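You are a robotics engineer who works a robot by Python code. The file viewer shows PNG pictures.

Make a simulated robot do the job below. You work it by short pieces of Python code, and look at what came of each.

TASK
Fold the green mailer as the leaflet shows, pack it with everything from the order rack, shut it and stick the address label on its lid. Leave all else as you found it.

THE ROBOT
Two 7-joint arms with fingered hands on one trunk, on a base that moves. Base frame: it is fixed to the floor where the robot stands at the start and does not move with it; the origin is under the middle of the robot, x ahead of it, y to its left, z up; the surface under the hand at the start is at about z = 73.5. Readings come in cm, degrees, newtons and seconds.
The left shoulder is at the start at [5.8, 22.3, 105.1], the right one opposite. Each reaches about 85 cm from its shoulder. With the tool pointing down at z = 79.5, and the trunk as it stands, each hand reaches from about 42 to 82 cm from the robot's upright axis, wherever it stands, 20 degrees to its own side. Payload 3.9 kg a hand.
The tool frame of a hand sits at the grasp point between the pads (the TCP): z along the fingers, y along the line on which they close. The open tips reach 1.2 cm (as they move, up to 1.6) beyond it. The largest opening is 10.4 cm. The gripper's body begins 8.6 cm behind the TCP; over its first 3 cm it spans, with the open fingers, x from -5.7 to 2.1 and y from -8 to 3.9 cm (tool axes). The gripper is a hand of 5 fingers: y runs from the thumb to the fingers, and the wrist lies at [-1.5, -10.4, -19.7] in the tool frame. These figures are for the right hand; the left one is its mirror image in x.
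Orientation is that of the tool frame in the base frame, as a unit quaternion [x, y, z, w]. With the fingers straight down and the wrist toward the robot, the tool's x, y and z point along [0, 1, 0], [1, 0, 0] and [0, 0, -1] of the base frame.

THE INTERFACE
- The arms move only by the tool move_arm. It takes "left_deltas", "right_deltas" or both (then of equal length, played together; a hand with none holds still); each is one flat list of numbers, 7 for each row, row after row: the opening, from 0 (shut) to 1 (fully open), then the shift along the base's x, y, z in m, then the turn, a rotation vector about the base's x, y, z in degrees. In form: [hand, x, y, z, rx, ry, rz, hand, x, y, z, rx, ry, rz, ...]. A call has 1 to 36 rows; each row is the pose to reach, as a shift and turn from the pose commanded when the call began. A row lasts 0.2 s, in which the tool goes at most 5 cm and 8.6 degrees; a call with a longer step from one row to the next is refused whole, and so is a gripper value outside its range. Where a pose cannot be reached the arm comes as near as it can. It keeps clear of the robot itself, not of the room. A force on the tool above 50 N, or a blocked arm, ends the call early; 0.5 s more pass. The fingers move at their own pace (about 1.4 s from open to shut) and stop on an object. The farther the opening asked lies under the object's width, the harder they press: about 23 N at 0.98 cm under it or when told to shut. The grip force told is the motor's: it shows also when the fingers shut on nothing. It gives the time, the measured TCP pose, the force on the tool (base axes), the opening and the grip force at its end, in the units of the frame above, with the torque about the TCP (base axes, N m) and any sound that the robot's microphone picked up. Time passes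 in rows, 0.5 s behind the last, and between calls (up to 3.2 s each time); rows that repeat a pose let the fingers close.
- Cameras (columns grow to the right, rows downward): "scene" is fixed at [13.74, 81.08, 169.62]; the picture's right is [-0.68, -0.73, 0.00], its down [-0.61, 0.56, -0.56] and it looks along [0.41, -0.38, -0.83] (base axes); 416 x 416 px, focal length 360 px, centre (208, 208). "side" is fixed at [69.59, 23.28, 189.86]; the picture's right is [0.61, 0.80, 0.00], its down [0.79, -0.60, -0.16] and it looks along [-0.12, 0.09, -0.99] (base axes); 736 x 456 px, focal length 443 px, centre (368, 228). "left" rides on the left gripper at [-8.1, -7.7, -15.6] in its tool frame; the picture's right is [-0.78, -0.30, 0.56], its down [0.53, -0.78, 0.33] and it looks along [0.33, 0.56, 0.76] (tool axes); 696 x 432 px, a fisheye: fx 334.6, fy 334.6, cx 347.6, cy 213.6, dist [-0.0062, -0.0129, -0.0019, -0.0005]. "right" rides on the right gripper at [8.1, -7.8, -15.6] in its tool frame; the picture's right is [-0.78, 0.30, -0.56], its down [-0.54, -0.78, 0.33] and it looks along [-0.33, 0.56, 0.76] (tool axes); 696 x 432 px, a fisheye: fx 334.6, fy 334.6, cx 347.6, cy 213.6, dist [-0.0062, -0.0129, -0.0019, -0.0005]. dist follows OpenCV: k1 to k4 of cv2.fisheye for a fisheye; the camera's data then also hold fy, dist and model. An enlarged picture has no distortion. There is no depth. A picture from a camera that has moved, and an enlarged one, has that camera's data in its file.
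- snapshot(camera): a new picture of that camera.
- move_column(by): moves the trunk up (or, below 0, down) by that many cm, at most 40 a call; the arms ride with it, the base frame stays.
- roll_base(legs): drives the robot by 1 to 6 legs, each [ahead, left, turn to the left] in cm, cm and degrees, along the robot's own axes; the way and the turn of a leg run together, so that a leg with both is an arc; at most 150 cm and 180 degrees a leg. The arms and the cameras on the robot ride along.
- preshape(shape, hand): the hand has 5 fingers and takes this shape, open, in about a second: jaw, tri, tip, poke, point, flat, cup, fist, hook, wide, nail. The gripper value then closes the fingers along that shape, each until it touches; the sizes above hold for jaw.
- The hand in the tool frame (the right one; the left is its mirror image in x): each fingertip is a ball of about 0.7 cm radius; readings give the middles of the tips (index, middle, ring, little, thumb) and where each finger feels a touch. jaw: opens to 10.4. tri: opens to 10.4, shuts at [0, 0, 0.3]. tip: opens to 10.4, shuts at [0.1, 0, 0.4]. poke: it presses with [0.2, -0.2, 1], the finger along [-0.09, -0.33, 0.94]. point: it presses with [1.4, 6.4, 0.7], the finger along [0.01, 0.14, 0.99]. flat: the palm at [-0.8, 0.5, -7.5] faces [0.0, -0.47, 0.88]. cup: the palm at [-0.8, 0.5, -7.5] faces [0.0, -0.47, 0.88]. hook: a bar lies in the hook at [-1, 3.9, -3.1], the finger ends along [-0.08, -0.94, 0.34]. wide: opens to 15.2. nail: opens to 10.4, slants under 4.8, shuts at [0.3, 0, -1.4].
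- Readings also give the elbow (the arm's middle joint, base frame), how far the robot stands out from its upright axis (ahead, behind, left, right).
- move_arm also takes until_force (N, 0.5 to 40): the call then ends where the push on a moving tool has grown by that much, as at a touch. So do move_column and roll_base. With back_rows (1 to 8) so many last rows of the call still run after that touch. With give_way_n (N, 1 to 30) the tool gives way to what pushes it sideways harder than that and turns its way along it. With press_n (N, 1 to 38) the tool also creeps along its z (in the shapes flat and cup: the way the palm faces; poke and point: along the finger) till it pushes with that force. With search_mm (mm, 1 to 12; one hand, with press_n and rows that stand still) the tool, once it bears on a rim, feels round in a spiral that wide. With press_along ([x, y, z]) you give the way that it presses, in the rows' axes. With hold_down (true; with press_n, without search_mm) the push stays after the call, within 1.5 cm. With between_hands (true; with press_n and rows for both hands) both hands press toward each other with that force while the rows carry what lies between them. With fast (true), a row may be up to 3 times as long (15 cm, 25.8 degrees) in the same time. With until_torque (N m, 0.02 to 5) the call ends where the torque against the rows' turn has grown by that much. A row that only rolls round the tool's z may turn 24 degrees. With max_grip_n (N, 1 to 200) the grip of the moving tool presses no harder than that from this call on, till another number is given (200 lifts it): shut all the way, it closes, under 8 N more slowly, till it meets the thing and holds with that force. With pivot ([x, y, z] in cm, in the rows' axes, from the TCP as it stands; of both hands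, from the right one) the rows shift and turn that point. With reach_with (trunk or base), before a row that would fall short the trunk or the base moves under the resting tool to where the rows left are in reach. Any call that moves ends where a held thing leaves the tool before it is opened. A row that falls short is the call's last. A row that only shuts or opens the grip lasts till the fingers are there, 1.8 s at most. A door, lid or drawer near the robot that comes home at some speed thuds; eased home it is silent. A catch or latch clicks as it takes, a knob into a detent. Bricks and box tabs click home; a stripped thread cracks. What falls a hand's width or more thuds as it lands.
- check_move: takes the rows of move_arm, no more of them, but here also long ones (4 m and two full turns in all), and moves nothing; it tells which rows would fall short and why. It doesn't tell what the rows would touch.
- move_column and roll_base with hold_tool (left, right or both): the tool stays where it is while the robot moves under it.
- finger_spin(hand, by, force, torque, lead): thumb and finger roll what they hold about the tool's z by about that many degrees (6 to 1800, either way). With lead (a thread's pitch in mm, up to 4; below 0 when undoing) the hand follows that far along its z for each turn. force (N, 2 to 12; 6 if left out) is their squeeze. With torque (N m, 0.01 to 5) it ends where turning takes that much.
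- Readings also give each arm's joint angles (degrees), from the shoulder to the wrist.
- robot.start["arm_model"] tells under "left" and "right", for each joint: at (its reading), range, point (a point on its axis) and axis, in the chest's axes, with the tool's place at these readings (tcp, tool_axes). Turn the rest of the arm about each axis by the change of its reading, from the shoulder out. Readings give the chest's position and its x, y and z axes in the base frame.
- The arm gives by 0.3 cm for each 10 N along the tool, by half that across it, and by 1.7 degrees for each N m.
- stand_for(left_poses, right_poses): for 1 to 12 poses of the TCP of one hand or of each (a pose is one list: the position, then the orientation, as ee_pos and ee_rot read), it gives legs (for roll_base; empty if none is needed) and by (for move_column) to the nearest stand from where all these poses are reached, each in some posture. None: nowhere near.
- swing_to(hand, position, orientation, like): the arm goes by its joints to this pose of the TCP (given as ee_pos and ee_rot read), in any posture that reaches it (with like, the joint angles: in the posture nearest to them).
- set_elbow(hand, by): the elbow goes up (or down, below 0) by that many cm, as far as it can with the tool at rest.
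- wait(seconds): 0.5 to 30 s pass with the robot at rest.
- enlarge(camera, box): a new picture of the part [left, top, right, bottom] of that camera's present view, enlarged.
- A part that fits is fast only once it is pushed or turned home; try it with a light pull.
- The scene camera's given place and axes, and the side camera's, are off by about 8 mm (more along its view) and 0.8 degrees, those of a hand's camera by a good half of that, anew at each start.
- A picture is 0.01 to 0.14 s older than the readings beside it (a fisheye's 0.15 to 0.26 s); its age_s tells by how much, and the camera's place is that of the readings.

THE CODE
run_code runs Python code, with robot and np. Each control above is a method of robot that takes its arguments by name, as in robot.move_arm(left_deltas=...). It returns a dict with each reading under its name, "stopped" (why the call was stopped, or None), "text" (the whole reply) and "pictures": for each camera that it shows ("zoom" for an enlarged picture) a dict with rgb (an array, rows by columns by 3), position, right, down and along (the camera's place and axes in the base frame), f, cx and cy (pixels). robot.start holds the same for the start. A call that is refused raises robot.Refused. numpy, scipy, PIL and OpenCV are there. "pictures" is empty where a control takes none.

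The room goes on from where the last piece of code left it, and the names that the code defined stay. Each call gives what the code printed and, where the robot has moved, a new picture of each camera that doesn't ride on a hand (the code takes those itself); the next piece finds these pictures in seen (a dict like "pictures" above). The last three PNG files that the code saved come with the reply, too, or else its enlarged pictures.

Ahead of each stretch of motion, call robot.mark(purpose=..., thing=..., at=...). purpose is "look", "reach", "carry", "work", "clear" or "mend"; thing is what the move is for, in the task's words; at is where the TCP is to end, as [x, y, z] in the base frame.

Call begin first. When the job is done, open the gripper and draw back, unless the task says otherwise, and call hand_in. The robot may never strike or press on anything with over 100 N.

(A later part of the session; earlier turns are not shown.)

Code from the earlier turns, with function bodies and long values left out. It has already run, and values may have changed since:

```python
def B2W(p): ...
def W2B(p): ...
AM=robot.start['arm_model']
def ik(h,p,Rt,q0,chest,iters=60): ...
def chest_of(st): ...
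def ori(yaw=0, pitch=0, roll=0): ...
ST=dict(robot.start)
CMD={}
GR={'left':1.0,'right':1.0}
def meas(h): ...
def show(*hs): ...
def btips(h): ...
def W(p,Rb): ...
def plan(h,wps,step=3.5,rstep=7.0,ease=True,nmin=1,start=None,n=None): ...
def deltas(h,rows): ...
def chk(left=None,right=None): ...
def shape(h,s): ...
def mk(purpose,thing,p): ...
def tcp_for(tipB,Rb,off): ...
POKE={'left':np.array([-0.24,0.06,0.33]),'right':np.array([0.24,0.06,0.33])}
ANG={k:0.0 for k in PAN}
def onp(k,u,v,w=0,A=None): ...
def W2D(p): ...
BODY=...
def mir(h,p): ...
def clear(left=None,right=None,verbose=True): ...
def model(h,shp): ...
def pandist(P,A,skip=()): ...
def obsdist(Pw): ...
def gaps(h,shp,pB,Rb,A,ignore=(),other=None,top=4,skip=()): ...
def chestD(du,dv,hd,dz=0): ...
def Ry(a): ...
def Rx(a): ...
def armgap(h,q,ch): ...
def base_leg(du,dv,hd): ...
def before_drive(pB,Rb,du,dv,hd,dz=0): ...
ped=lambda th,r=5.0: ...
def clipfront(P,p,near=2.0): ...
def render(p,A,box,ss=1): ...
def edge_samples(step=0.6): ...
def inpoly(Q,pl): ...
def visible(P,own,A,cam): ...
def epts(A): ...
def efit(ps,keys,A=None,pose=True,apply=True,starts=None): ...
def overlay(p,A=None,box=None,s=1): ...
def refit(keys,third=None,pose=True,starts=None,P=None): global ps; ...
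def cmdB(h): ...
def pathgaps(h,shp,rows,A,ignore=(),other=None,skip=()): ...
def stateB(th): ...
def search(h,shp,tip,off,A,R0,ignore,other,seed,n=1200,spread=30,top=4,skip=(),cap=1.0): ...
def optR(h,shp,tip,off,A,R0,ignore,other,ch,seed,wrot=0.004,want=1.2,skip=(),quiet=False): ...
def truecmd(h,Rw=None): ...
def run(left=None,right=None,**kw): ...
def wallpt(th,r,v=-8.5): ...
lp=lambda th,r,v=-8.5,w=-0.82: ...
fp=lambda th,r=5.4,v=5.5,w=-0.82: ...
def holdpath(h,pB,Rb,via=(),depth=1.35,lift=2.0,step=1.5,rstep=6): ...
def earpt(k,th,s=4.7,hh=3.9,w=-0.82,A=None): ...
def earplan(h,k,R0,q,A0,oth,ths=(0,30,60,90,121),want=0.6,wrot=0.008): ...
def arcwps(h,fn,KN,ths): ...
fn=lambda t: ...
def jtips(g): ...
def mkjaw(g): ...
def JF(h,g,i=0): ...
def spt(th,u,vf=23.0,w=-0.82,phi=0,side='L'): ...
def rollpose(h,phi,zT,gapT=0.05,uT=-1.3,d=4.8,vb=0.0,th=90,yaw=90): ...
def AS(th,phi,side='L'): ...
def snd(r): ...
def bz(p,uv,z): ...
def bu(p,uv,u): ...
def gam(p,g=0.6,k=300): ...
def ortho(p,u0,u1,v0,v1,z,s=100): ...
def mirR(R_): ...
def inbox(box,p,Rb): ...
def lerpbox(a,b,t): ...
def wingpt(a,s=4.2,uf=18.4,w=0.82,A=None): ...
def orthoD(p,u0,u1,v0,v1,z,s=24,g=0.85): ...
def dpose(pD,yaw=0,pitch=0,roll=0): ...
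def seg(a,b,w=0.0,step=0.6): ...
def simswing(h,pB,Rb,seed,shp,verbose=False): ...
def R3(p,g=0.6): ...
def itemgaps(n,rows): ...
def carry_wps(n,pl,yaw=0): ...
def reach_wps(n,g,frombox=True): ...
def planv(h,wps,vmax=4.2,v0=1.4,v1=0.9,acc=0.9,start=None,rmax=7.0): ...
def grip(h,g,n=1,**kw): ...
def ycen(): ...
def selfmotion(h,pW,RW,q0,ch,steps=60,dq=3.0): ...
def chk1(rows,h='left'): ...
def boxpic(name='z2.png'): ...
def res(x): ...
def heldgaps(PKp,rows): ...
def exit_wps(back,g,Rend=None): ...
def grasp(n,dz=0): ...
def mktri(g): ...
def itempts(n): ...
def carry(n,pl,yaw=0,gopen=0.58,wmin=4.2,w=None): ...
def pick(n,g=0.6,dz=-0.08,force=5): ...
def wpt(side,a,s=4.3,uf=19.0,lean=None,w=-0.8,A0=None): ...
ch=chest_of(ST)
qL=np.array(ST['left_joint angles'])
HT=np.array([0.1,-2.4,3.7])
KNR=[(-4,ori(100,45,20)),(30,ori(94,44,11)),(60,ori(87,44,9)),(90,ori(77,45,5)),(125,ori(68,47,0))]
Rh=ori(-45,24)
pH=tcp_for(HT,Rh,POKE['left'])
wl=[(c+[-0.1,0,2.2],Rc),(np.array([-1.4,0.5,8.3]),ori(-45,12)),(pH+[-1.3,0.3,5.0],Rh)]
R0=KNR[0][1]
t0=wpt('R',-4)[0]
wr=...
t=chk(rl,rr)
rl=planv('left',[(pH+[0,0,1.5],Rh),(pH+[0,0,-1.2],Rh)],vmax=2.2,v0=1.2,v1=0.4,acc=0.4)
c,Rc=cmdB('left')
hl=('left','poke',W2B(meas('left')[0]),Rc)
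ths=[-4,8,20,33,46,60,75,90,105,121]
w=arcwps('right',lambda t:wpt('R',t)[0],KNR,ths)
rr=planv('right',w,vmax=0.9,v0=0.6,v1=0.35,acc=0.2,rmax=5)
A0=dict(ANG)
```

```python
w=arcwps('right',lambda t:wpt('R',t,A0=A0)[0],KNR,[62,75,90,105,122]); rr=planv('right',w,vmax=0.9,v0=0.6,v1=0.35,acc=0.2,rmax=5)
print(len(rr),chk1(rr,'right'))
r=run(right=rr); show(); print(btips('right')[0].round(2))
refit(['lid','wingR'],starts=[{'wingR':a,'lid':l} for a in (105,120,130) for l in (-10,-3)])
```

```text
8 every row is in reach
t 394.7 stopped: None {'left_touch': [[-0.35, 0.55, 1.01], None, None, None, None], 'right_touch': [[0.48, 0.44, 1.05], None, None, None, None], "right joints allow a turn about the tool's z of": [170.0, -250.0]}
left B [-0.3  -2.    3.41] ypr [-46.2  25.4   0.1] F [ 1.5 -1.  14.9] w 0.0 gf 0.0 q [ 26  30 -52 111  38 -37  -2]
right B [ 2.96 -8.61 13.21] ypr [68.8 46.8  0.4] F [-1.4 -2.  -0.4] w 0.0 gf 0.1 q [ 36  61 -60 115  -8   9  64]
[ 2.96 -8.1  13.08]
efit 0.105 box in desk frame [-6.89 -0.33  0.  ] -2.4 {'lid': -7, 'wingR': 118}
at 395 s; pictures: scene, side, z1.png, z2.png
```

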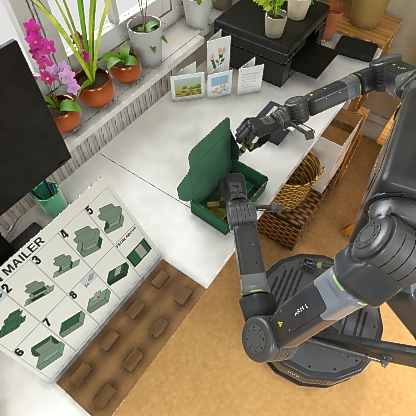

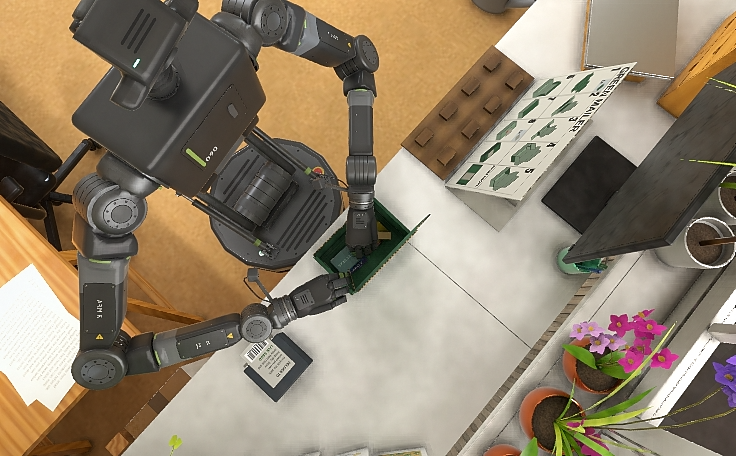

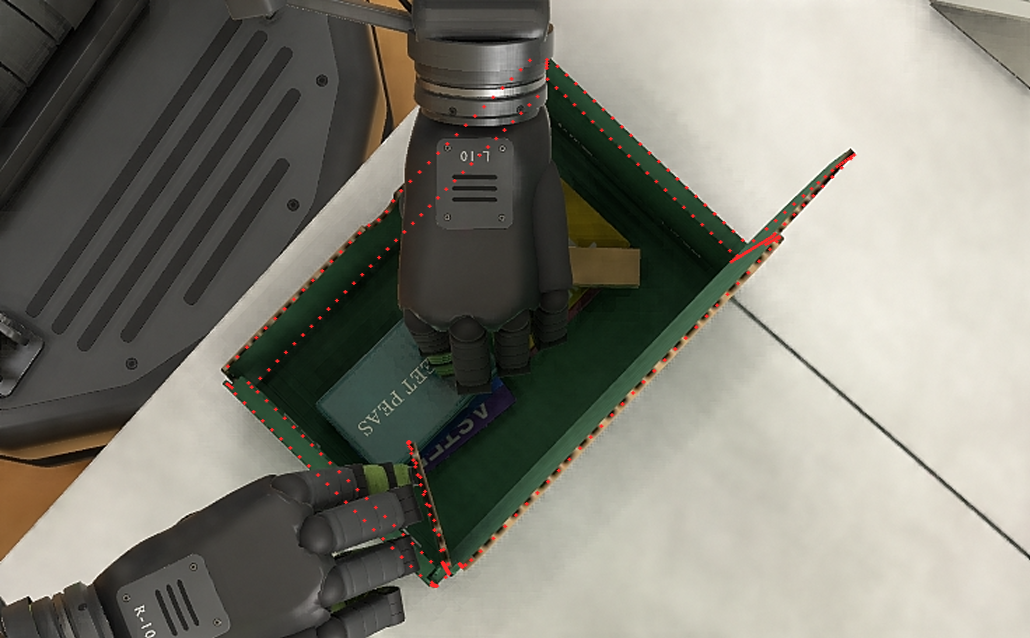

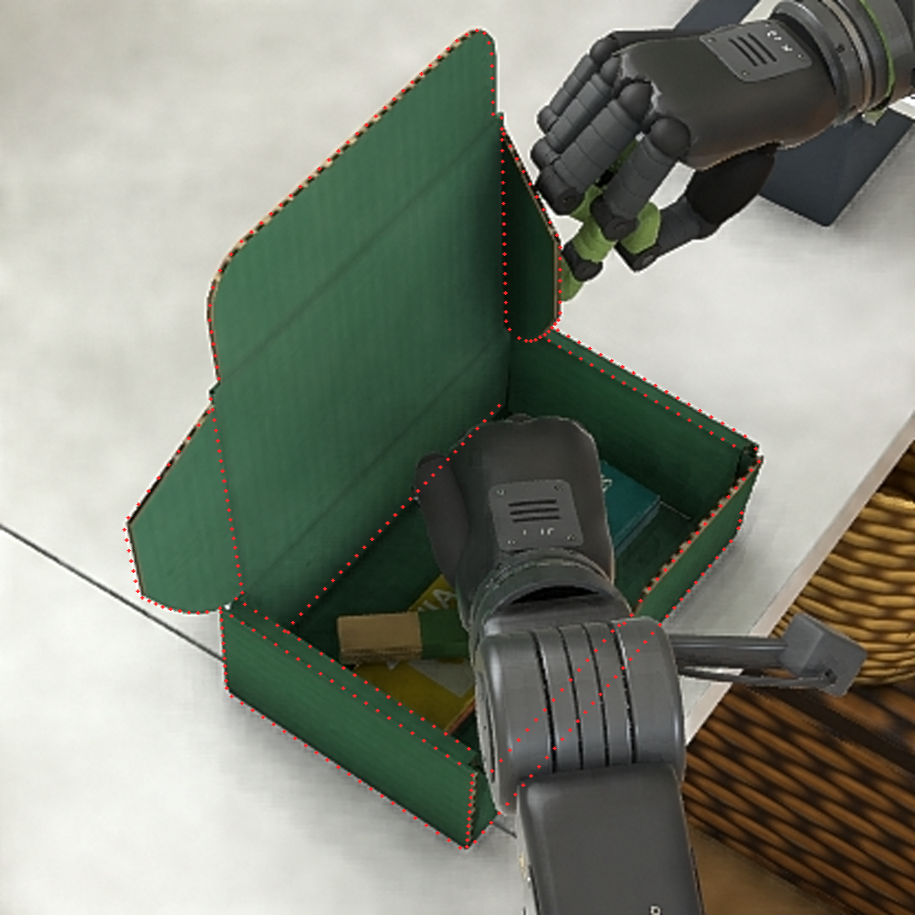

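```python
f=lambda t:wpt('R',t,A0=A0,lean=(-5 if t>115 else -5*max(0,t-85)/30))[0]
r1=plan('right',arcwps('right',f,KNR,[127]),n=2,ease=False)
r2=planv('right',arcwps('right',f,KNR,[112,97,84,72]),vmax=0.7,v0=0.4,v1=0.5,acc=0.15,rmax=5,start=r1[-1])
print(len(r2),chk1(r1+r2,'right'))
r=run(right=r1+r2); show(); print(btips('right')[0].round(2))
refit(['lid','wingR'],starts=[{'wingR':a,'lid':l} for a in (75,85,95) for l in (-5,0)])
```

```text
8 every row is in reach
t 399.5 stopped: None {'left_touch': [[-0.3, 0.48, 1.03], None, None, None, None], "right joints allow a turn about the tool's z of": [190.0, -360.0]}
left B [-0.31 -2.04  3.43] ypr [-46.5  25.3  -0. ] F [ 0.4 -0.9 16.3] w 0.0 gf 0.1 q [ 26  30 -52 111  38 -37  -2]
right B [  2.98 -12.11  12.77] ypr [83.  44.4  7.4] F [ 0.6 -0.5 -0.2] w 0.0 gf 0.1 q [ 51  63 -73 102 -12  34  79]
[  2.86 -11.84  12.7 ]
efit 0.098 box in desk frame [-6.89 -0.36  0.  ] -2.4 {'lid': -3, 'wingR': 85}
at 400 s; pictures: scene, side, z1.png, z2.png
```

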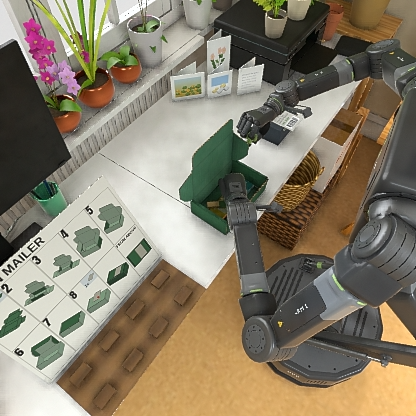

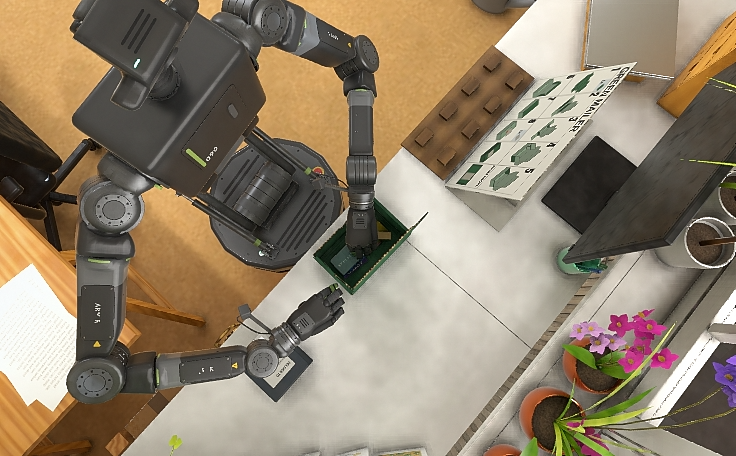

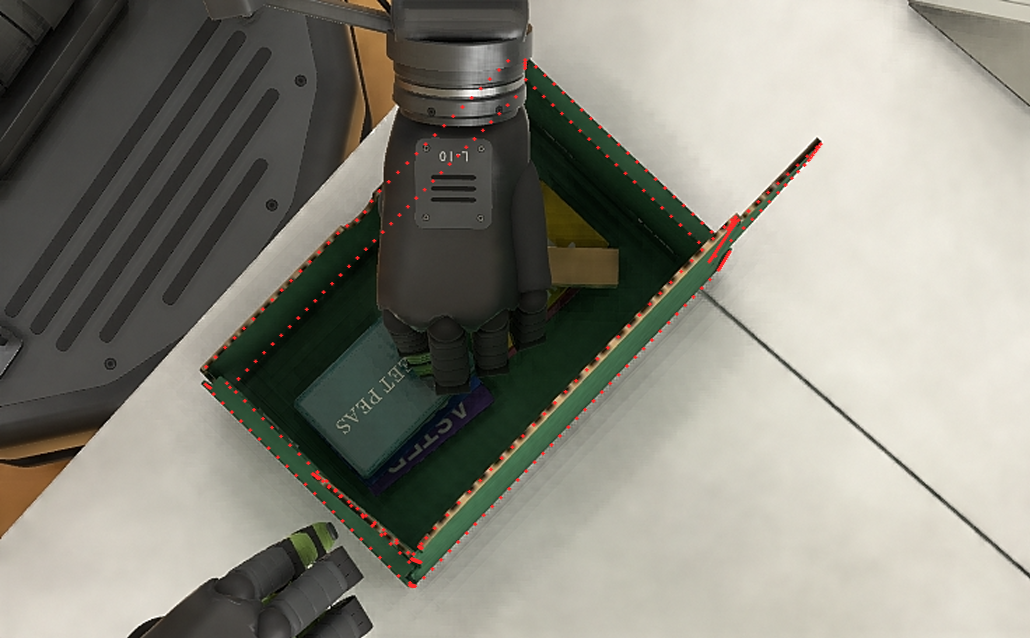

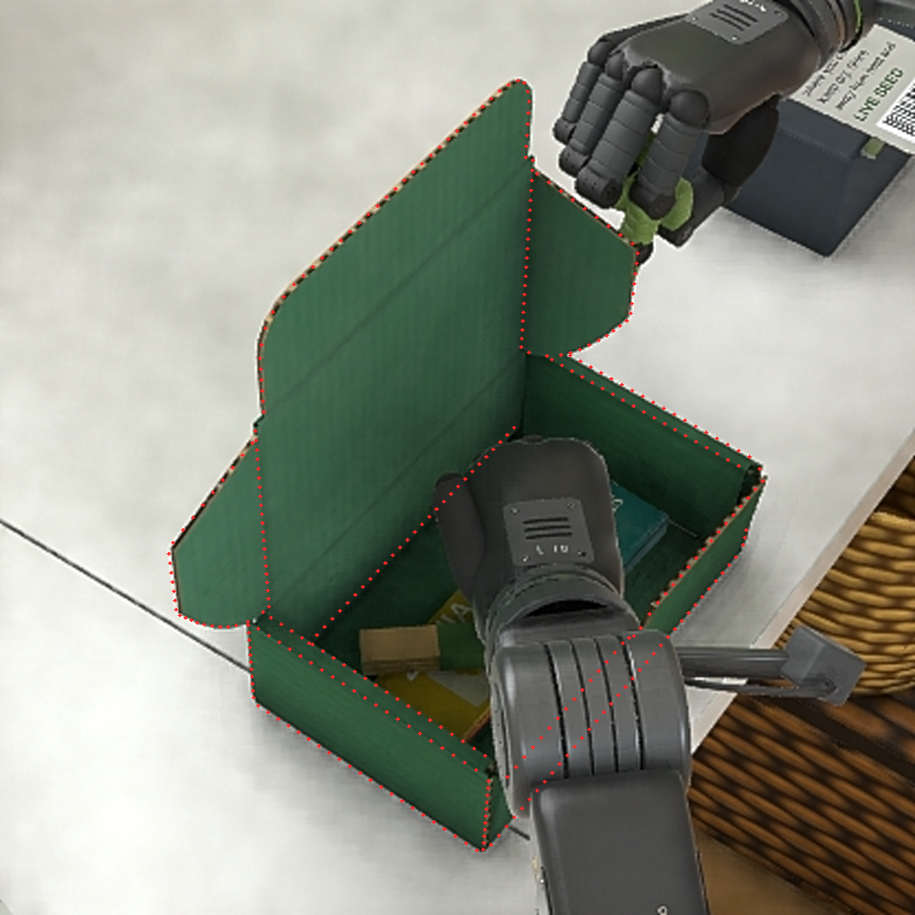

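```python
ch=chest_of(ST); qL=np.array(ST['left_joint angles']); qR=np.array(ST['right_joint angles']); A0=dict(ANG)
KNL=[(-4,ori(-98,42,-20)),(30,ori(-92,42,-11)),(60,ori(-86,42,-9)),(90,ori(-77,43,-5)),(125,ori(-68,45,0))]
HT=np.array([-0.3,-2.0,3.3])
for ypr in ((25,16,0),(30,18,0),(35,18,0),(35,20,-6),(40,20,-10),(45,22,-10)):
    Rb=ori(*ypr); pB=tcp_for(HT,Rb,POKE['right']); print(ypr,gaps('right','poke',pB,Rb,dict(ANG,lid=8),top=3,skip=('floor',),ignore=('i6','i5')))
Rh=ori(35,20,-6); pH=tcp_for(HT,Rh,POKE['right']); hr=('right','poke',pH,Rh)
q=qL.copy()
for a in (-2,30,60,90,123):
    (pB,Rb),=arcwps('left',lambda t:wpt('L',t)[0],KNL,[a]); q,ep,er,pts=ik('left',*W(pB,Rb),q,ch,150)
    print(a,gaps('left','poke',pB,Rb,wpt('L',a)[1],('i6','i5'),hr,4),q.round().astype(int).tolist(),round(ep,1),armgap('left',q,ch))
c,Rc=cmdB('left'); R0=KNL[0][1]; t0=wpt('L',-2)[0]; PL=POKE['left']
wl=[(c+[0,0,3.0],Rc),(np.array([-2.2,0.5,9.3]),ori(-48,26)),(np.array([-1.0,11.5,11.8]),ori(-68,34,-4)),(tcp_for([3.5,18.2,12.8],ori(-86,40,-12),PL),ori(-86,40,-12)),(tcp_for([8.3,17.2,12.7],R0,PL),R0),(tcp_for(t0+[0.8,0,0.1],R0,PL),R0)]
rl=planv('left',wl,vmax=3.6); arc=planv('left',arcwps('left',lambda t:wpt('L',t)[0],KNL,[-2,20,46,75,105,123]),start=rl[-1],vmax=1.5)
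print(len(rl),pathgaps('left','poke',rl,ANG,skip=('floor',))); print(chk1(rl),'|',chk1(rl+arc))
```

```text
(25, 16, 0) [(0.54, 'front', 't2'), (1.54, 'wingR', 'b4'), (2.89, 'lid', 'l2')]
(30, 18, 0) [(0.53, 'front', 't2'), (1.14, 'wingR', 'b4'), (2.72, 'lid', 'l2')]
(35, 18, 0) [(0.58, 'wingR', 'b4'), (0.77, 'front', 't2'), (2.44, 'lid', 'l2')]
(35, 20, -6) [(0.38, 'front', 't2'), (1.65, 'wingR', 'b4'), (2.78, 'lid', 'l2')]
(40, 20, -10) [(0.48, 'front', 't2'), (1.79, 'wingR', 'b4'), (2.73, 'lid', 'l2')]
(45, 22, -10) [(0.69, 'front', 't2'), (1.27, 'wingR', 'b4'), (2.65, 'lid', 'l2')]
-2 [(-4.45, 'leaflet', 'b0'), (0.16, 'wingL', 'i4'), (3.81, 'lid', 'i4'), (5.41, 'tuck', 'm2')] [73, 9, -35, 6, 108, -113, -93] 1.0 [(-3.3, 'leaflet'), (14.0, 'monitor')]
30 [(0.4, 'wingL', 'i4'), (1.35, 'leaflet', 'b0'), (3.25, 'lid', 'm2'), (4.94, 'tuck', 'm2')] [143, -21, -75, 4, 91, -113, -170] 55.4 [(45.8, 'monitor'), (52.3, 'leaflet')]
60 [(0.3, 'wingL', 'i4'), (2.57, 'lid', 'm2'), (4.22, 'tuck', 'm2'), (4.8, 'leaflet', 'b0')] [125, -21, -71, 4, 104, -113, -170] 42.9 [(31.5, 'monitor'), (40.8, 'leaflet')]
90 [(0.27, 'wingL', 'm2'), (1.78, 'lid', 'r2'), (3.5, 'tuck', 'r2'), (6.53, 'innerL', 'i4')] [130, -21, -74, 4, 102, -113, -170] 44.5 [(34.6, 'monitor'), (43.5, 'leaflet')]
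123 [(0.43, 'wingL', 'm2'), (0.68, 'lid', 'l2'), (2.34, 'tuck', 'l2'), (6.06, 'sideL', 't4')] [134, -21, -76, 4, 99, -113, -170] 46.7 [(38.4, 'monitor'), (46.4, 'leaflet')]
14 [(-5.0, 'leaflet', 'b0', 11), (0.78, 'wingL', 'i6', 13), (0.85, 'front', 't2', 0), (2.54, 'desk', 'i6', 0), (2.77, 'lid', 'l2', 0)]
left hand would fall short: row 11, 12, 13, 14 (row 11: the arm is stretched; short by 0.5 cm and 1.0 degrees; the last pose is in reach with the trunk moved by -10.0 cm; with reach_with the robot looks for a place from which the rows are in reach) | left hand would fall short: row 11, 12, 13, 14 (row 11: the arm is stretched; short by 0.5 cm and 1.0 degrees; another posture of the arm reaches the last pose; with reach_with the robot looks for a place from which the rows are in reach)
at 400 s; pictures: scene, side
```

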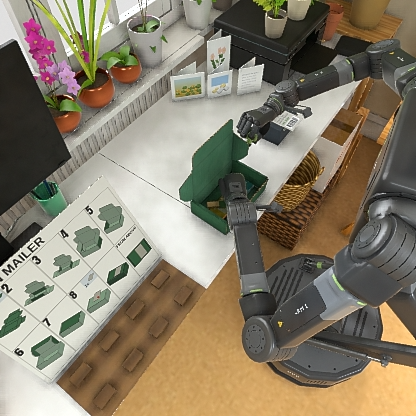

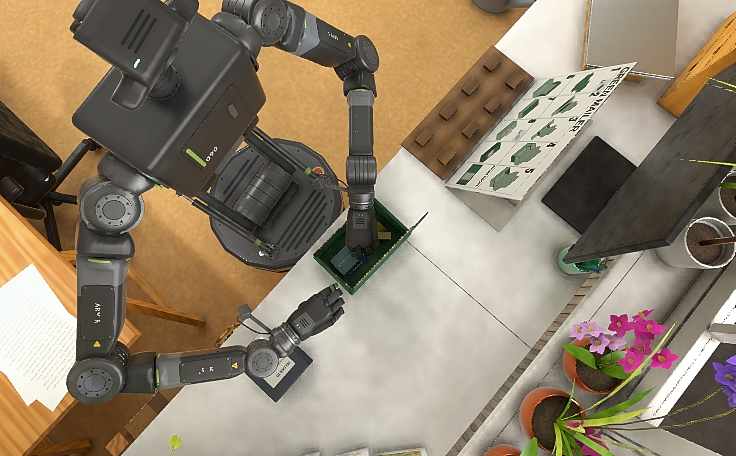

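```python
import itertools
sh=ch[1]@np.array(AM['left']['point'][1])+ch[0]
def evalpose(h,tip,Rb,A,other=None,ign=('i6','i5')):
    pB=tcp_for(tip,Rb,POKE[h]); g=gaps(h,'poke',pB,Rb,A,ign,other,8)
    d=np.linalg.norm(B2W(pB+Rb@mir(h,np.array(BODY[0][0])))-(ch[1]@np.array(AM[h]['point'][1])+ch[0]))
    return pB,g,d
res=[]
for uf,s,wq in ((19.2,4.8,-1.1),(22.6,4.6,-0.9)):
  tip,A=wpt('L',-2,s=s,uf=uf,w=wq); res=[]
  for yaw,pitch,roll in itertools.product(range(-100,1,10),range(0,81,10),range(-60,41,10)):
    Rb=ori(yaw,pitch,roll); pB,g,d=evalpose('left',tip,Rb,A,ign=('i6','i5','i4'))
    lf=[x[0] for x in g if x[1]=='leaflet']; lf=lf[0] if lf else 9
    if g[0][0]>0.15 and lf>2.5 and d<58.5: res.append((yaw,pitch,roll,g[0],round(lf,1),round(d,1)))
  print(uf,len(res))
  for x in sorted(res,key=lambda x:-min(x[3][0],1.0)+0.003*abs(x[2])+0.002*abs(x[1]-35))[:14]: print('  ',x)
```

```text
19.2 169
   (-60, 20, -30, (1.12, 'wingL', 'i3'), 3.1, np.float64(55.8))
   (-40, 20, -40, (1.13, 'wingL', 't5'), 3.2, np.float64(51.8))
   (-40, 30, -50, (1.3, 'wingL', 'i3'), 2.6, np.float64(51.7))
   (-40, 40, -50, (1.01, 'wingL', 'i3'), 2.8, np.float64(49.8))
   (-30, 30, -50, (1.1, 'wingL', 'i3'), 3.2, np.float64(48.2))
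   (-40, 10, -40, (1.05, 'wingL', 't5'), 2.7, np.float64(53.9))
   (-40, 30, -40, (0.96, 'wingL', 'i3'), 3.5, np.float64(49.9))
   (-30, 20, -50, (1.35, 'wingL', 't5'), 2.8, np.float64(50.5))
   (-30, 20, -40, (0.97, 'wingL', 't5'), 3.9, np.float64(48.5))
   (-20, 20, -50, (1.21, 'wingL', 't5'), 3.5, np.float64(47.1))
   (-10, 20, -50, (1.03, 'wingL', 'i3'), 4.3, np.float64(43.9))
   (-30, 40, -60, (1.14, 'wingL', 'i3'), 3.1, np.float64(47.5))
   (-20, 30, -60, (1.19, 'wingL', 'i3'), 3.4, np.float64(46.4))
   (-50, 20, -30, (0.92, 'wingL', 't5'), 3.7, np.float64(52.7))
22.6 667
   (-10, 10, 0, (1.11, 'wingL', 'i3'), 10.4, np.float64(38.1))
   (0, 10, 0, (1.24, 'wingL', 'i3'), 10.5, np.float64(37.5))
   (-10, 20, -10, (1.02, 'wingL', 'i3'), 9.8, np.float64(36.8))
   (0, 20, -10, (1.06, 'wingL', 'i3'), 10.1, np.float64(35.5))
   (-80, 30, -20, (1.09, 'wingL', 'i3'), 3.3, np.float64(57.9))
   (-80, 40, -20, (1.11, 'wingL', 'i3'), 2.8, np.float64(58.0))
   (-70, 30, -20, (1.09, 'wingL', 'i3'), 4.9, np.float64(54.8))
   (-70, 40, -20, (1.05, 'wingL', 'i3'), 4.4, np.float64(54.6))
   (-60, 30, -20, (1.08, 'wingL', 'i3'), 5.9, np.float64(51.5))
   (-60, 40, -20, (1.0, 'wingL', 'i3'), 5.7, np.float64(51.1))
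   (-50, 30, -20, (1.06, 'wingL', 'i3'), 7.1, np.float64(48.2))
   (-40, 30, -20, (1.03, 'wingL', 'i3'), 7.7, np.float64(44.9))
   (-30, 0, 0, (1.03, 'wingL', 'i3'), 10.9, np.float64(43.2))
   (-30, 30, -20, (1.01, 'wingL', 'i3'), 8.4, np.float64(41.7))
at 400 s; pictures: none, as the robot has not moved
```

```python
KNL=[(-4,ori(-55,28,-28)),(30,ori(-58,31,-20)),(60,ori(-60,36,-12)),(90,ori(-60,43,-5)),(125,ori(-58,50,1))]
def wl_(t,lean=None):
    if lean is None: lean=min(max(t,0)/33,1)*np.cos(np.radians(t))*(17 if t<90 else 10)
    return wpt('L',t,s=4.5,uf=20.2,A0=A0,lean=lean)
Rh=ori(42,19,-7); HT=np.array([-0.1,-2.0,3.3]); pH=tcp_for(HT,Rh,POKE['right']); hr=('right','poke',pH,Rh); print(gaps('right','poke',pH,Rh,dict(ANG,lid=12),top=3,skip=('floor',),ignore=('i6','i5')))
q=qL.copy()
for a in (-2,15,30,45,60,75,90,105,126):
    (pB,Rb),=arcwps('left',lambda t:wl_(t)[0],KNL,[a]); q,ep,er,pts=ik('left',*W(pB,Rb),q,ch,150)
    print(a,gaps('left','poke',pB,Rb,wl_(a)[1],('i6','i5'),hr,3),q.round().astype(int).tolist(),round(ep,1),armgap('left',q,ch)[0])
c,Rc=cmdB('left'); R0=KNL[0][1]; t0=wl_(-2)[0]; PL=POKE['left']
wl=[(c+[0,0,3.0],Rc),(np.array([-2.2,0.5,9.3]),ori(-47,26)),(np.array([-1.0,11.5,12.3]),ori(-50,27,-10)),(tcp_for([4.0,16.8,13.6],ori(-53,28,-20),PL),ori(-53,28,-20)),(tcp_for([8.0,16.7,13.8],ori(-55,28,-24),PL),ori(-55,28,-24)),(tcp_for(t0+[0.7,0,0.1],R0,PL),R0)]
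rl=planv('left',wl,vmax=3.4); arc=planv('left',arcwps('left',lambda t:wl_(t)[0],KNL,[-2,20,46,75,105,123]),start=rl[-1],vmax=1.5)
print(len(rl),pathgaps('left','poke',rl,ANG,skip=('floor',))); print(chk1(rl),'|',chk1(rl+arc))
c,Rc=cmdB('right'); PR=POKE['right']
wr=[(tcp_for([-0.8,-13.2,12.6],ori(72,38,3),PR),ori(72,38,3)),(tcp_for([-3.6,-8.5,11.5],ori(52,27,-4),PR),ori(52,27,-4)),(pH+[-1.3,-0.6,4.8],Rh),(pH+[0,0,1.4],Rh),(pH+[0,0,-1.35],Rh)]
rr=planv('right',wr,vmax=3.0,v1=0.4,acc=0.6); print(len(rr),pathgaps('right','poke',rr[:-2],ANG,skip=('floor',)),chk1(rr,'right'))
rr2=[(*CMD['right'],GR['right'])]*4+rr; clear(rl,rr2); chk(rl,rr2)
```

```text
[(0.56, 'wingR', 'b4'), (0.98, 'front', 't2'), (2.06, 'lid', 'l0')]
-2 [(0.3, 'wingL', 'i4'), (3.94, 'lid', 'i4'), (4.34, 'leaflet', 'b4')] [55, 42, -54, 76, 125, -56, -44] 0.0 (8.0, 'leaflet')
15 [(0.46, 'wingL', 'i4'), (3.8, 'lid', 'i4'), (5.01, 'tuck', 'i2')] [51, 46, -51, 83, 124, -54, -47] 0.0 (10.3, 'leaflet')
30 [(0.51, 'wingL', 'i4'), (3.62, 'lid', 'i4'), (4.69, 'tuck', 'i2')] [47, 48, -49, 89, 123, -51, -50] 0.0 (12.0, 'leaflet')
45 [(0.33, 'wingL', 'i4'), (3.11, 'lid', 'm2'), (4.3, 'tuck', 'm2')] [43, 49, -46, 92, 123, -49, -54] 0.0 (13.1, 'leaflet')
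60 [(0.16, 'wingL', 'i4'), (2.73, 'lid', 'm2'), (3.78, 'tuck', 'm2')] [39, 49, -44, 95, 122, -46, -58] 0.0 (13.9, 'leaflet')
75 [(0.11, 'wingL', 'i4'), (2.87, 'lid', 'm2'), (3.68, 'tuck', 'm2')] [35, 48, -41, 98, 123, -43, -62] 0.0 (13.3, 'rack')
90 [(0.19, 'wingL', 'i4'), (2.77, 'lid', 'r2'), (3.65, 'tuck', 'r2')] [32, 46, -38, 99, 123, -41, -67] 0.0 (12.5, 'rack')
105 [(0.36, 'wingL', 'i4'), (2.54, 'lid', 'r2'), (3.25, 'tuck', 'r2')] [29, 44, -36, 100, 122, -39, -70] 0.0 (11.7, 'rack')
126 [(0.68, 'wingL', 'i4'), (1.76, 'lid', 'l2'), (2.51, 'tuck', 'l2')] [26, 40, -33, 100, 121, -38, -76] 0.0 (10.4, 'rack')
13 [(0.67, 'wingL', 'i6', 12), (0.85, 'front', 't2', 0), (2.5, 'desk', 'i6', 0), (2.77, 'lid', 'l2', 0), (2.96, 'back', 'l2', 0)]
every row is in reach | every row is in reach
14 [(0.31, 'wingR', 'l2', 6), (0.97, 'front', 't2', 11), (2.55, 'desk', 'i6', 11), (2.65, 'lid', 'l2', 11), (3.03, 'back', 'l2', 11)] every row is in reach
left end q [ 49.  36. -39.  74. 113. -64. -40.] elbow D [-32.  38.  22.] ikerr 0.0
right end q [ 60.  37. -99. 119.  -6. -61.  74.] elbow D [-18. -42.  24.] ikerr 0.0
near: {('left', 'leaflet'): (3.4, 10, 4)} arms (15.4, 1, 5, 5)
check: every row is in reach
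left fingertips at the last pose, as now bent (base frame): [[63.7, 44.9, 87.3], [63.7, 49.0, 90.5], [64.5, 50.7, 90.2], [65.2, 51.9, 90.1], [62.9, 47.7, 90.7]]
right fingertips at the last pose, as now bent (base frame): [[57.8, 27.8, 75.5], [56.9, 25.8, 80.2], [57.7, 24.5, 81.0], [58.5, 23.4, 81.7], [56.0, 27.0, 79.5]]
at 400 s; pictures: scene, side
```

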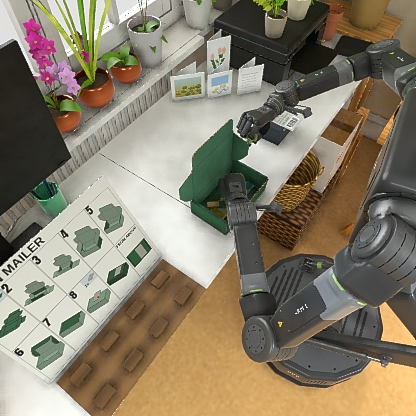

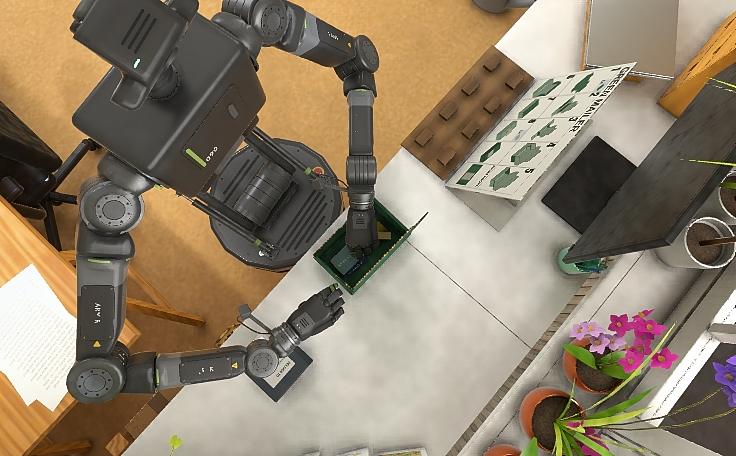

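```python
Rh=ori(39,19,-7); pH=tcp_for(HT,Rh,POKE['right'])
wr=[(tcp_for([-1.6,-13.4,12.6],ori(70,38,3),PR),ori(70,38,3)),(tcp_for([-4.7,-8.6,11.6],ori(48,27,-4),PR),ori(48,27,-4)),(pH+[-1.9,-0.6,5.0],Rh),(pH+[0,0,1.4],Rh),(pH+[0,0,-1.35],Rh)]
rr=planv('right',wr,vmax=3.0,v1=0.4,acc=0.6); print(len(rr),pathgaps('right','poke',rr[:-2],ANG,skip=('floor',)))
rr2=[(*CMD['right'],GR['right'])]*1+rr; clear(rl,rr2); t=chk(rl,rr2); assert 'every row' in t
mk('reach','left lid wing; hold the mailer down',wl[-1][0])
r=run(rl,rr2); show(); print(btips('left')[0].round(2),btips('right')[0].round(2))
refit(['lid','wingR','wingL'])
```

```text
14 [(0.82, 'front', 't2', 11), (1.48, 'wingR', 'i6', 0), (2.64, 'desk', 'i6', 11), (2.78, 'lid', 'l2', 11), (3.19, 'back', 'l2', 11)]
left end q [ 50.  36. -41.  74. 114. -63. -40.] elbow D [-32.  38.  22.] ikerr 0.0
right end q [ 50.  36. -88. 119.  -6. -64.  67.] elbow D [-21. -42.  21.] ikerr 0.0
near: {('left', 'leaflet'): (3.4, 10, 4)} arms (15.5, 1, 5, 5)
check: every row is in reach
left fingertips at the last pose, as now bent (base frame): [[63.7, 44.9, 87.3], [63.7, 49.0, 90.5], [64.5, 50.7, 90.2], [65.2, 51.9, 90.1], [62.9, 47.7, 90.7]]
right fingertips at the last pose, as now bent (base frame): [[57.8, 27.8, 75.5], [56.8, 25.9, 80.2], [57.5, 24.5, 81.0], [58.2, 23.4, 81.7], [55.9, 27.1, 79.5]]
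t 403.9 stopped: None {'right_touch': [[0.5, 0.29, 0.94], None, None, None, None], "left joints allow a turn about the tool's z of": [60.0, -200.0], "right joints allow a turn about the tool's z of": [100.0, -80.0]}
left B [ 8.33 14.69 13.95] ypr [-55.1  28.3 -28. ] F [-0.1 -0.2 -0.4] w 0.0 gf 0.1 q [ 50  38 -43  75 115 -62 -40]
right B [ 0.15 -1.98  3.49] ypr [38.8 20.1 -6.7] F [ 0.2 -3.7 21. ] w 0.0 gf 0.0 q [ 48  36 -86 121  -7 -64  66]
[ 8.2  14.41 13.88] [ 0.16 -1.85  3.15]
efit 0.093 box in desk frame [-6.91 -0.37  0.  ] -2.3 {'lid': -3, 'wingR': 84, 'wingL': -3}
at 404 s; pictures: scene, side, z1.png, z2.png
```

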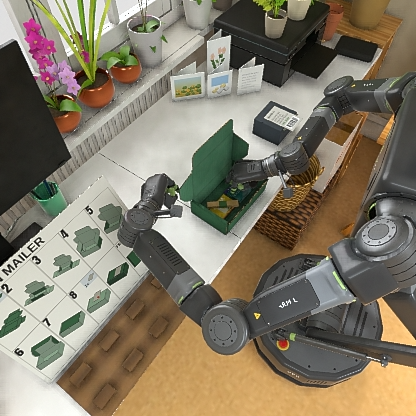

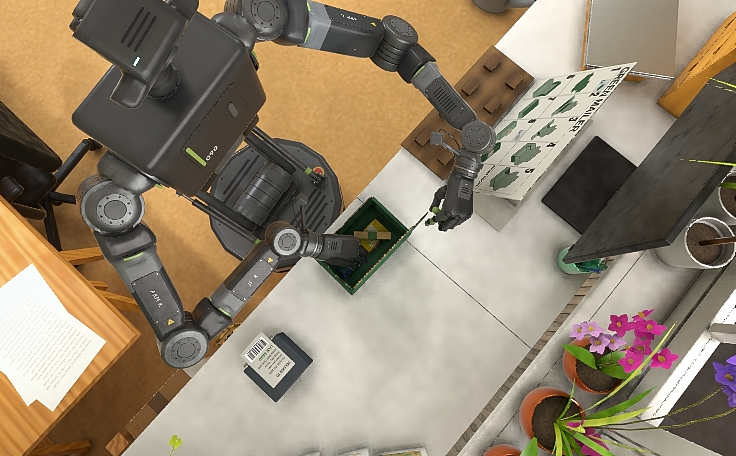

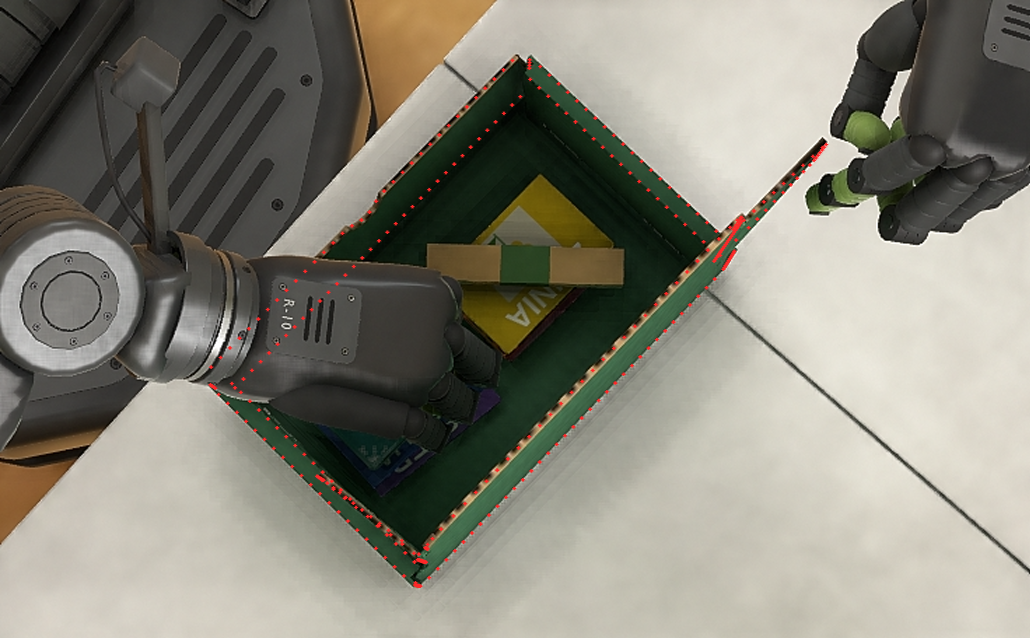

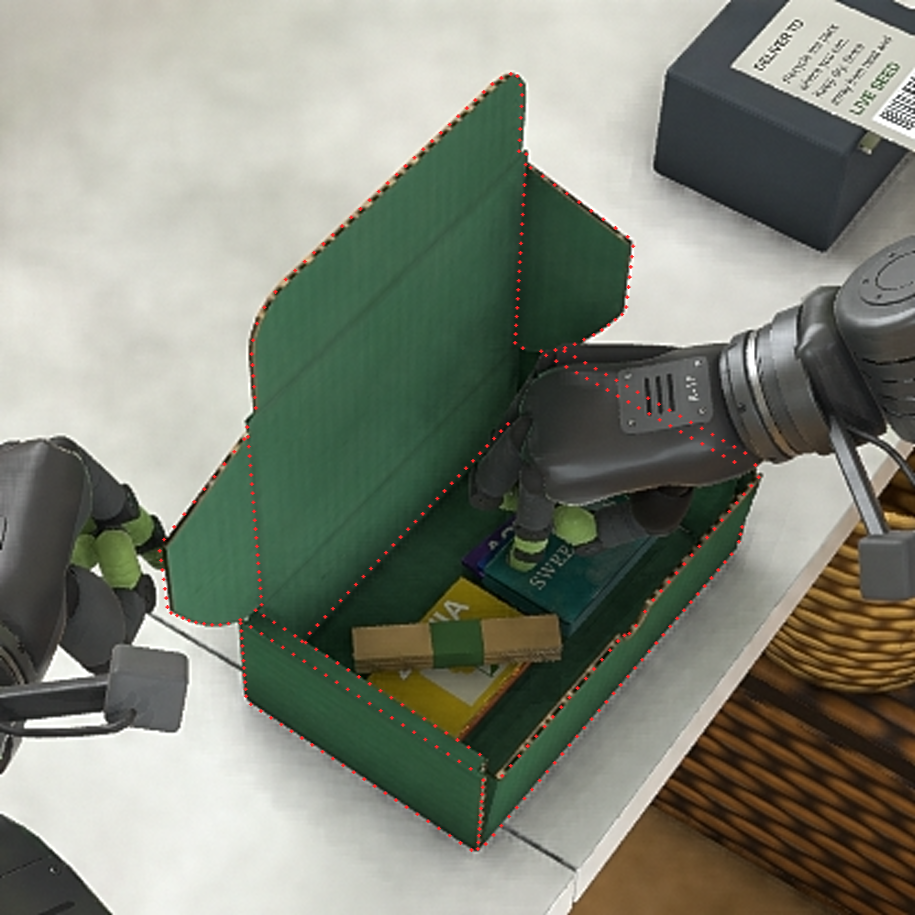

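```python
A0=dict(ANG)
w=arcwps('left',lambda t:wl_(t,lean=None if t<90 else -5*(t-85)/40)[0],KNL,[-2,8,20,33,46,60,75,90,105,125])
rl=planv('left',w,vmax=0.95,v0=0.6,v1=0.35,acc=0.2,rmax=5); t=chk1(rl); print(len(rl),t); assert 'every row' in t
mk('work','fold the left lid wing in',w[-1][0])
r=run(rl); show(); print(btips('left')[0].round(2))
refit(['lid','wingL'],starts=[{'wingL':a,'lid':l} for a in (105,120,130) for l in (-10,-3)])
```

```text
15 every row is in reach
t 407.5 stopped: None {'left_touch': [[-0.41, 0.66, 1.19], None, None, None, None], 'right_touch': [[0.34, 0.45, 0.92], None, None, None, None], "left joints allow a turn about the tool's z of": [150.0, -20.0]}
left B [ 2.95  8.19 14.36] ypr [-58.   50.    1.2] F [-1.5  2.3  0.2] w 0.0 gf 0.1 q [ 24  38 -29 102 116 -40 -73]
right B [-0.03 -1.85  3.36] ypr [38.9 20.1 -6.8] F [-3.3 -3.4 21.4] w 0.0 gf 0.0 q [ 48  36 -86 121  -7 -64  65]
[ 3.07  7.62 14.24]
efit 0.127 box in desk frame [-6.98 -0.37  0.  ] -1.8 {'lid': -6, 'wingL': 134}
at 407 s; pictures: scene, side, z1.png, z2.png
```

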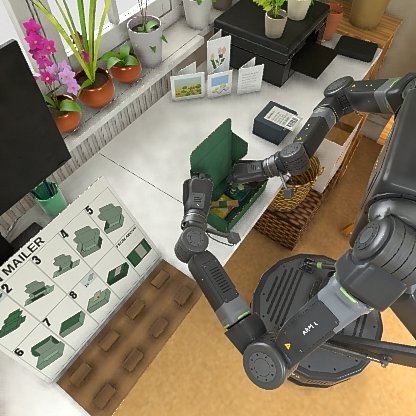

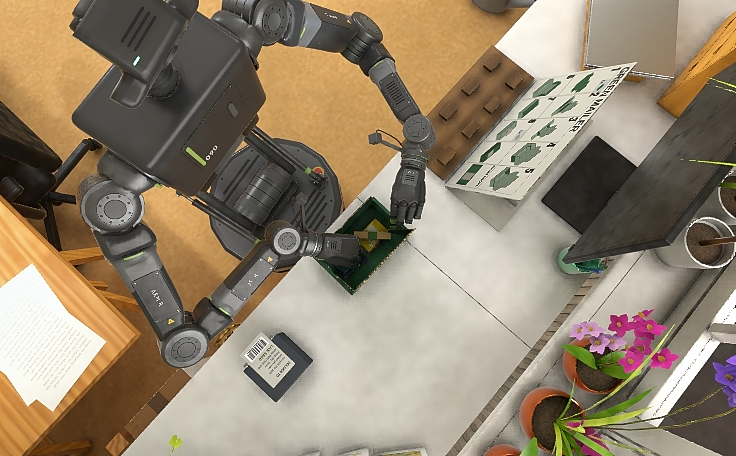

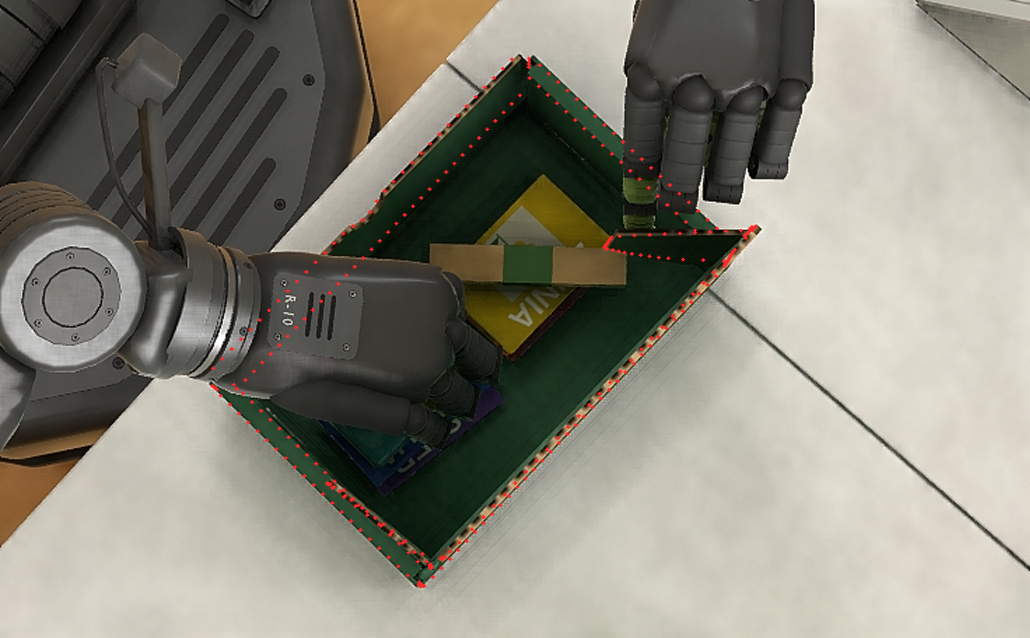

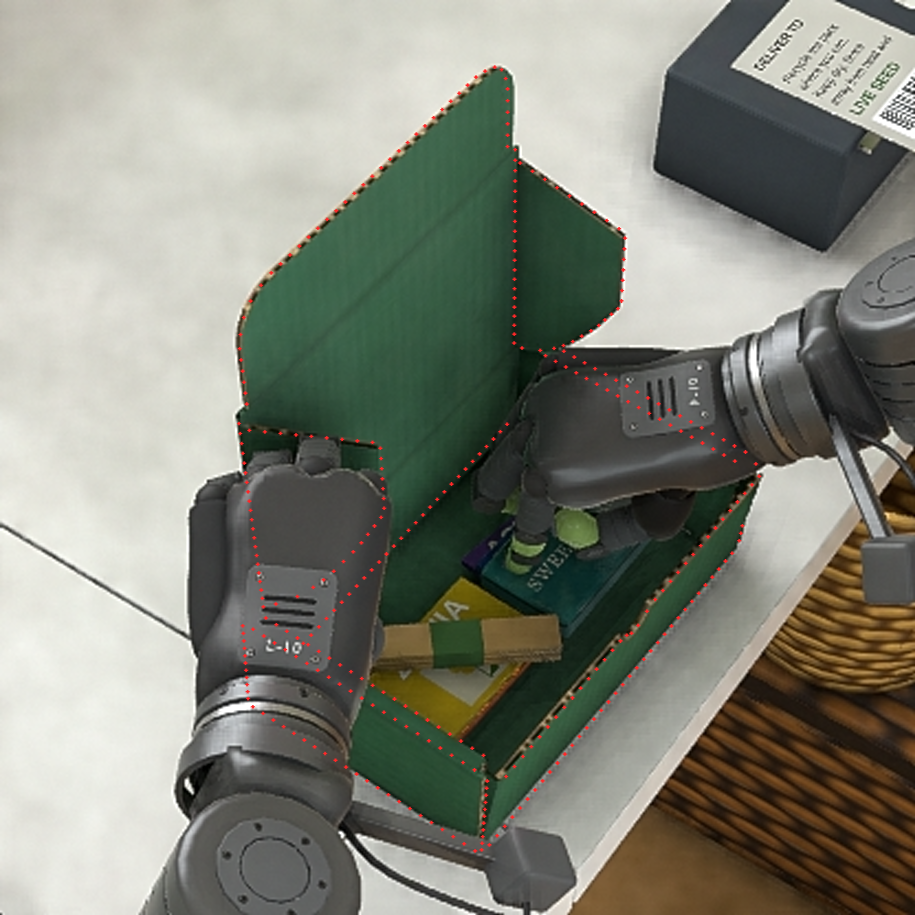

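```python
print(ST['left_fingertips'],ST['right_fingertips'])
ch=chest_of(ST); qL=np.array(ST['left_joint angles']); qR=np.array(ST['right_joint angles'])
def AA(th,ph,A=None):
    A=dict(A or ANG); A['lid']=th+90-A['back']; A['tuck']=ph; A['wingL']=95 if A['wingL']>110 else A['wingL']; return A
def tuckpt(th,ph,a,v=0,w=-0.8): return onp('tuck',26.28+a,v,w,AA(th,ph))
def lidpt(th,d,v=0,w=-0.8): return onp('lid',13.25+d,v,w,AA(th,0))
print('hinge',lidpt(0,0,0,0).round(2),'edge',tuckpt(-0.5,0,5.88,0,0).round(2),'front top',onp('front',-13.17,3,0.1).round(2))
for name,tip,A in (('start',tuckpt(-0.5,0,5.88,0,0)+[1.8,0,0.45],AA(-0.5,0)),('folded',tuckpt(12,100,4.0),AA(12,100)),('mid',tuckpt(40,100,3.8),AA(40,100)),('end',tuckpt(69,100,3.6),AA(69,100))):
    for ypr in ((-10,102,0),(-25,102,0),(-25,85,0),(-35,60,0)):
        Rb=ori(*ypr); pB=tcp_for(tip,Rb,POKE['left'])
        t=robot.check_move(left_deltas=deltas('left',[(*W(pB,Rb),1.0)]))['text'].split('left fingertips')[0]
        out=[]
        for seed in (qL,np.array([0,30,-30,120,0,40,0.])):
            q,ep,er,pts=ik('left',*W(pB,Rb),seed,ch,200); out.append((q.round().astype(int).tolist(),round(ep,1)))
        print(name,ypr,gaps('left','poke',pB,Rb,A,('i6','i5','i4'),None,2),out,'\n     ',t.strip()[:230])
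```

```text
[[-0.2, 0.26, 0.49], [0.85, -0.39, -4.75], [2.46, -0.65, -5.56], [3.72, -0.74, -6.12], [-0.6, -0.32, -4.08]] [[0.19, 0.29, 0.42], [-0.89, -0.42, -4.75], [-2.5, -0.78, -5.52], [-3.81, -0.84, -6.09], [0.66, -0.3, -4.07]]
hinge [6.39 0.   6.66] edge [ 6.56  0.   25.57] front top [-7.2   3.    6.57]
start (-10, 102, 0) [(0.1, 'front', 'b0'), (0.42, 'tuck', 't4')] [([4, -21, -7, 94, 143, -44, -159], np.float64(1.2)), ([10, -4, -26, 94, 5, 38, -10], np.float64(0.0))] 
      left hand would fall short: row 1 (row 1: the arm would meet the robot's body; short by 2.2 cm and 10.0 degrees; another posture of the arm reaches the last pose; with reach_with the robot looks for a place from which the rows are
start (-25, 102, 0) [(-0.36, 'tuck', 'l4'), (-0.09, 'innerL', 'b0')] [([8, -20, -3, 92, 133, -50, -135], np.float64(0.0)), ([16, 6, -32, 92, 9, 39, 5], np.float64(0.0))] 
      every row is in reach
start (-25, 85, 0) [(-0.02, 'tuck', 'l4'), (3.06, 'wingL', 'b2')] [([7, -8, -14, 108, 112, -23, -109], np.float64(0.0)), ([14, 10, -30, 108, 9, 11, 6], np.float64(0.0))] 
      every row is in reach
start (-35, 60, 0) [(1.33, 'tuck', 'm4'), (5.4, 'lid', 't2')] [([30, 25, -36, 117, 27, -23, 12], np.float64(0.0)), ([33, 28, -40, 117, 20, -21, 22], np.float64(0.0))] 
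      every row is in reach
folded (-10, 102, 0) [(1.1, 'tuck', 'm4'), (2.47, 'front', 'b2')] [([-12, -21, -6, 95, 144, -59, -161], np.float64(0.7)), ([-4, 1, -30, 95, 5, 52, -12], np.float64(0.0))] 
      left hand would fall short: row 1 (row 1: the arm would meet the robot's body; short by 1.4 cm and 10.0 degrees; another posture of the arm reaches the last pose; with reach_with the robot looks for a place from which the rows are
folded (-25, 102, 0) [(0.02, 'tuck', 'l4'), (1.24, 'desk', 'b0')] [([-7, -17, -3, 95, 138, -61, -142], np.float64(0.0)), ([2, 11, -34, 95, 7, 52, 1], np.float64(0.0))] 
      every row is in reach
folded (-25, 85, 0) [(0.95, 'tuck', 'l4'), (4.1, 'wingL', 'l4')] [([-12, -11, -9, 111, 123, -38, -125], np.float64(0.0)), ([-3, 15, -31, 111, 8, 25, 1], np.float64(0.0))] 
      every row is in reach
folded (-35, 60, 0) [(2.02, 'tuck', 't4'), (3.88, 'lid', 'l2')] [([33, 46, -66, 126, 125, 25, -82], np.float64(0.0)), ([10, 30, -36, 126, 13, -12, 16], np.float64(0.0))] 
      every row is in reach
mid (-10, 102, 0) [(1.7, 'tuck', 't4'), (1.93, 'front', 't2')] [([-18, -21, -3, 92, 145, -69, -162], np.float64(0.5)), ([-10, 4, -31, 92, 5, 61, -13], np.float64(0.0))] 
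      left hand would fall short: row 1 (row 1: the arm would meet the robot's body; short by 1.6 cm and 9.0 degrees; another posture of the arm reaches the last pose; with reach_with the robot looks for a place from which the rows are 
mid (-25, 102, 0) [(0.91, 'tuck', 'l4'), (1.67, 'front', 't2')] [([-13, -16, -3, 92, 141, -70, -146], np.float64(0.0)), ([-4, 13, -35, 92, 6, 61, 0], np.float64(0.0))] 
      every row is in reach
mid (-25, 85, 0) [(1.86, 'tuck', 'l4'), (3.68, 'front', 't2')] [([-21, -12, -7, 109, 129, -48, -134], np.float64(0.0)), ([-10, 17, -33, 109, 7, 35, -1], np.float64(0.0))] 
      every row is in reach
mid (-35, 60, 0) [(2.06, 'tuck', 'l4'), (2.16, 'lid', 'l2')] [([6, 40, -46, 126, 111, 11, -85], np.float64(0.0)), ([-3, 32, -35, 126, 10, -4, 11], np.float64(0.0))] 
      every row is in reach
end (-10, 102, 0) [(1.56, 'desk', 't2'), (2.33, 'front', 't4')] [([-16, -21, 3, 79, 145, -82, -165], np.float64(0.7)), ([-9, 3, -32, 79, 5, 74, -13], np.float64(0.0))] 
      left hand would fall short: row 1 (row 1: the arm would meet the robot's body; short by 1.5 cm and 7.0 degrees; another posture of the arm reaches the last pose; with reach_with the robot looks for a place from which the rows are 
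end (-25, 102, 0) [(1.39, 'front', 'l4'), (1.45, 'desk', 't2')] [([-12, -14, 0, 79, 144, -81, -152], np.float64(0.0)), ([-4, 11, -37, 79, 5, 73, -1], np.float64(0.0))] 
      every row is in reach
end (-25, 85, 0) [(1.95, 'front', 'l4'), (2.1, 'tuck', 'l2')] [([-21, -12, -3, 97, 134, -59, -142], np.float64(0.0)), ([-12, 17, -34, 97, 6, 47, -1], np.float64(0.0))] 
      every row is in reach
end (-35, 60, 0) [(0.3, 'lid', 'l2'), (0.3, 'tuck', 'l2')] [([-18, 14, -19, 118, 108, -23, -101], np.float64(0.0)), ([-8, 31, -37, 118, 8, 9, 9], np.float64(0.0))] 
      every row is in reach
at 407 s; pictures: scene, side
```

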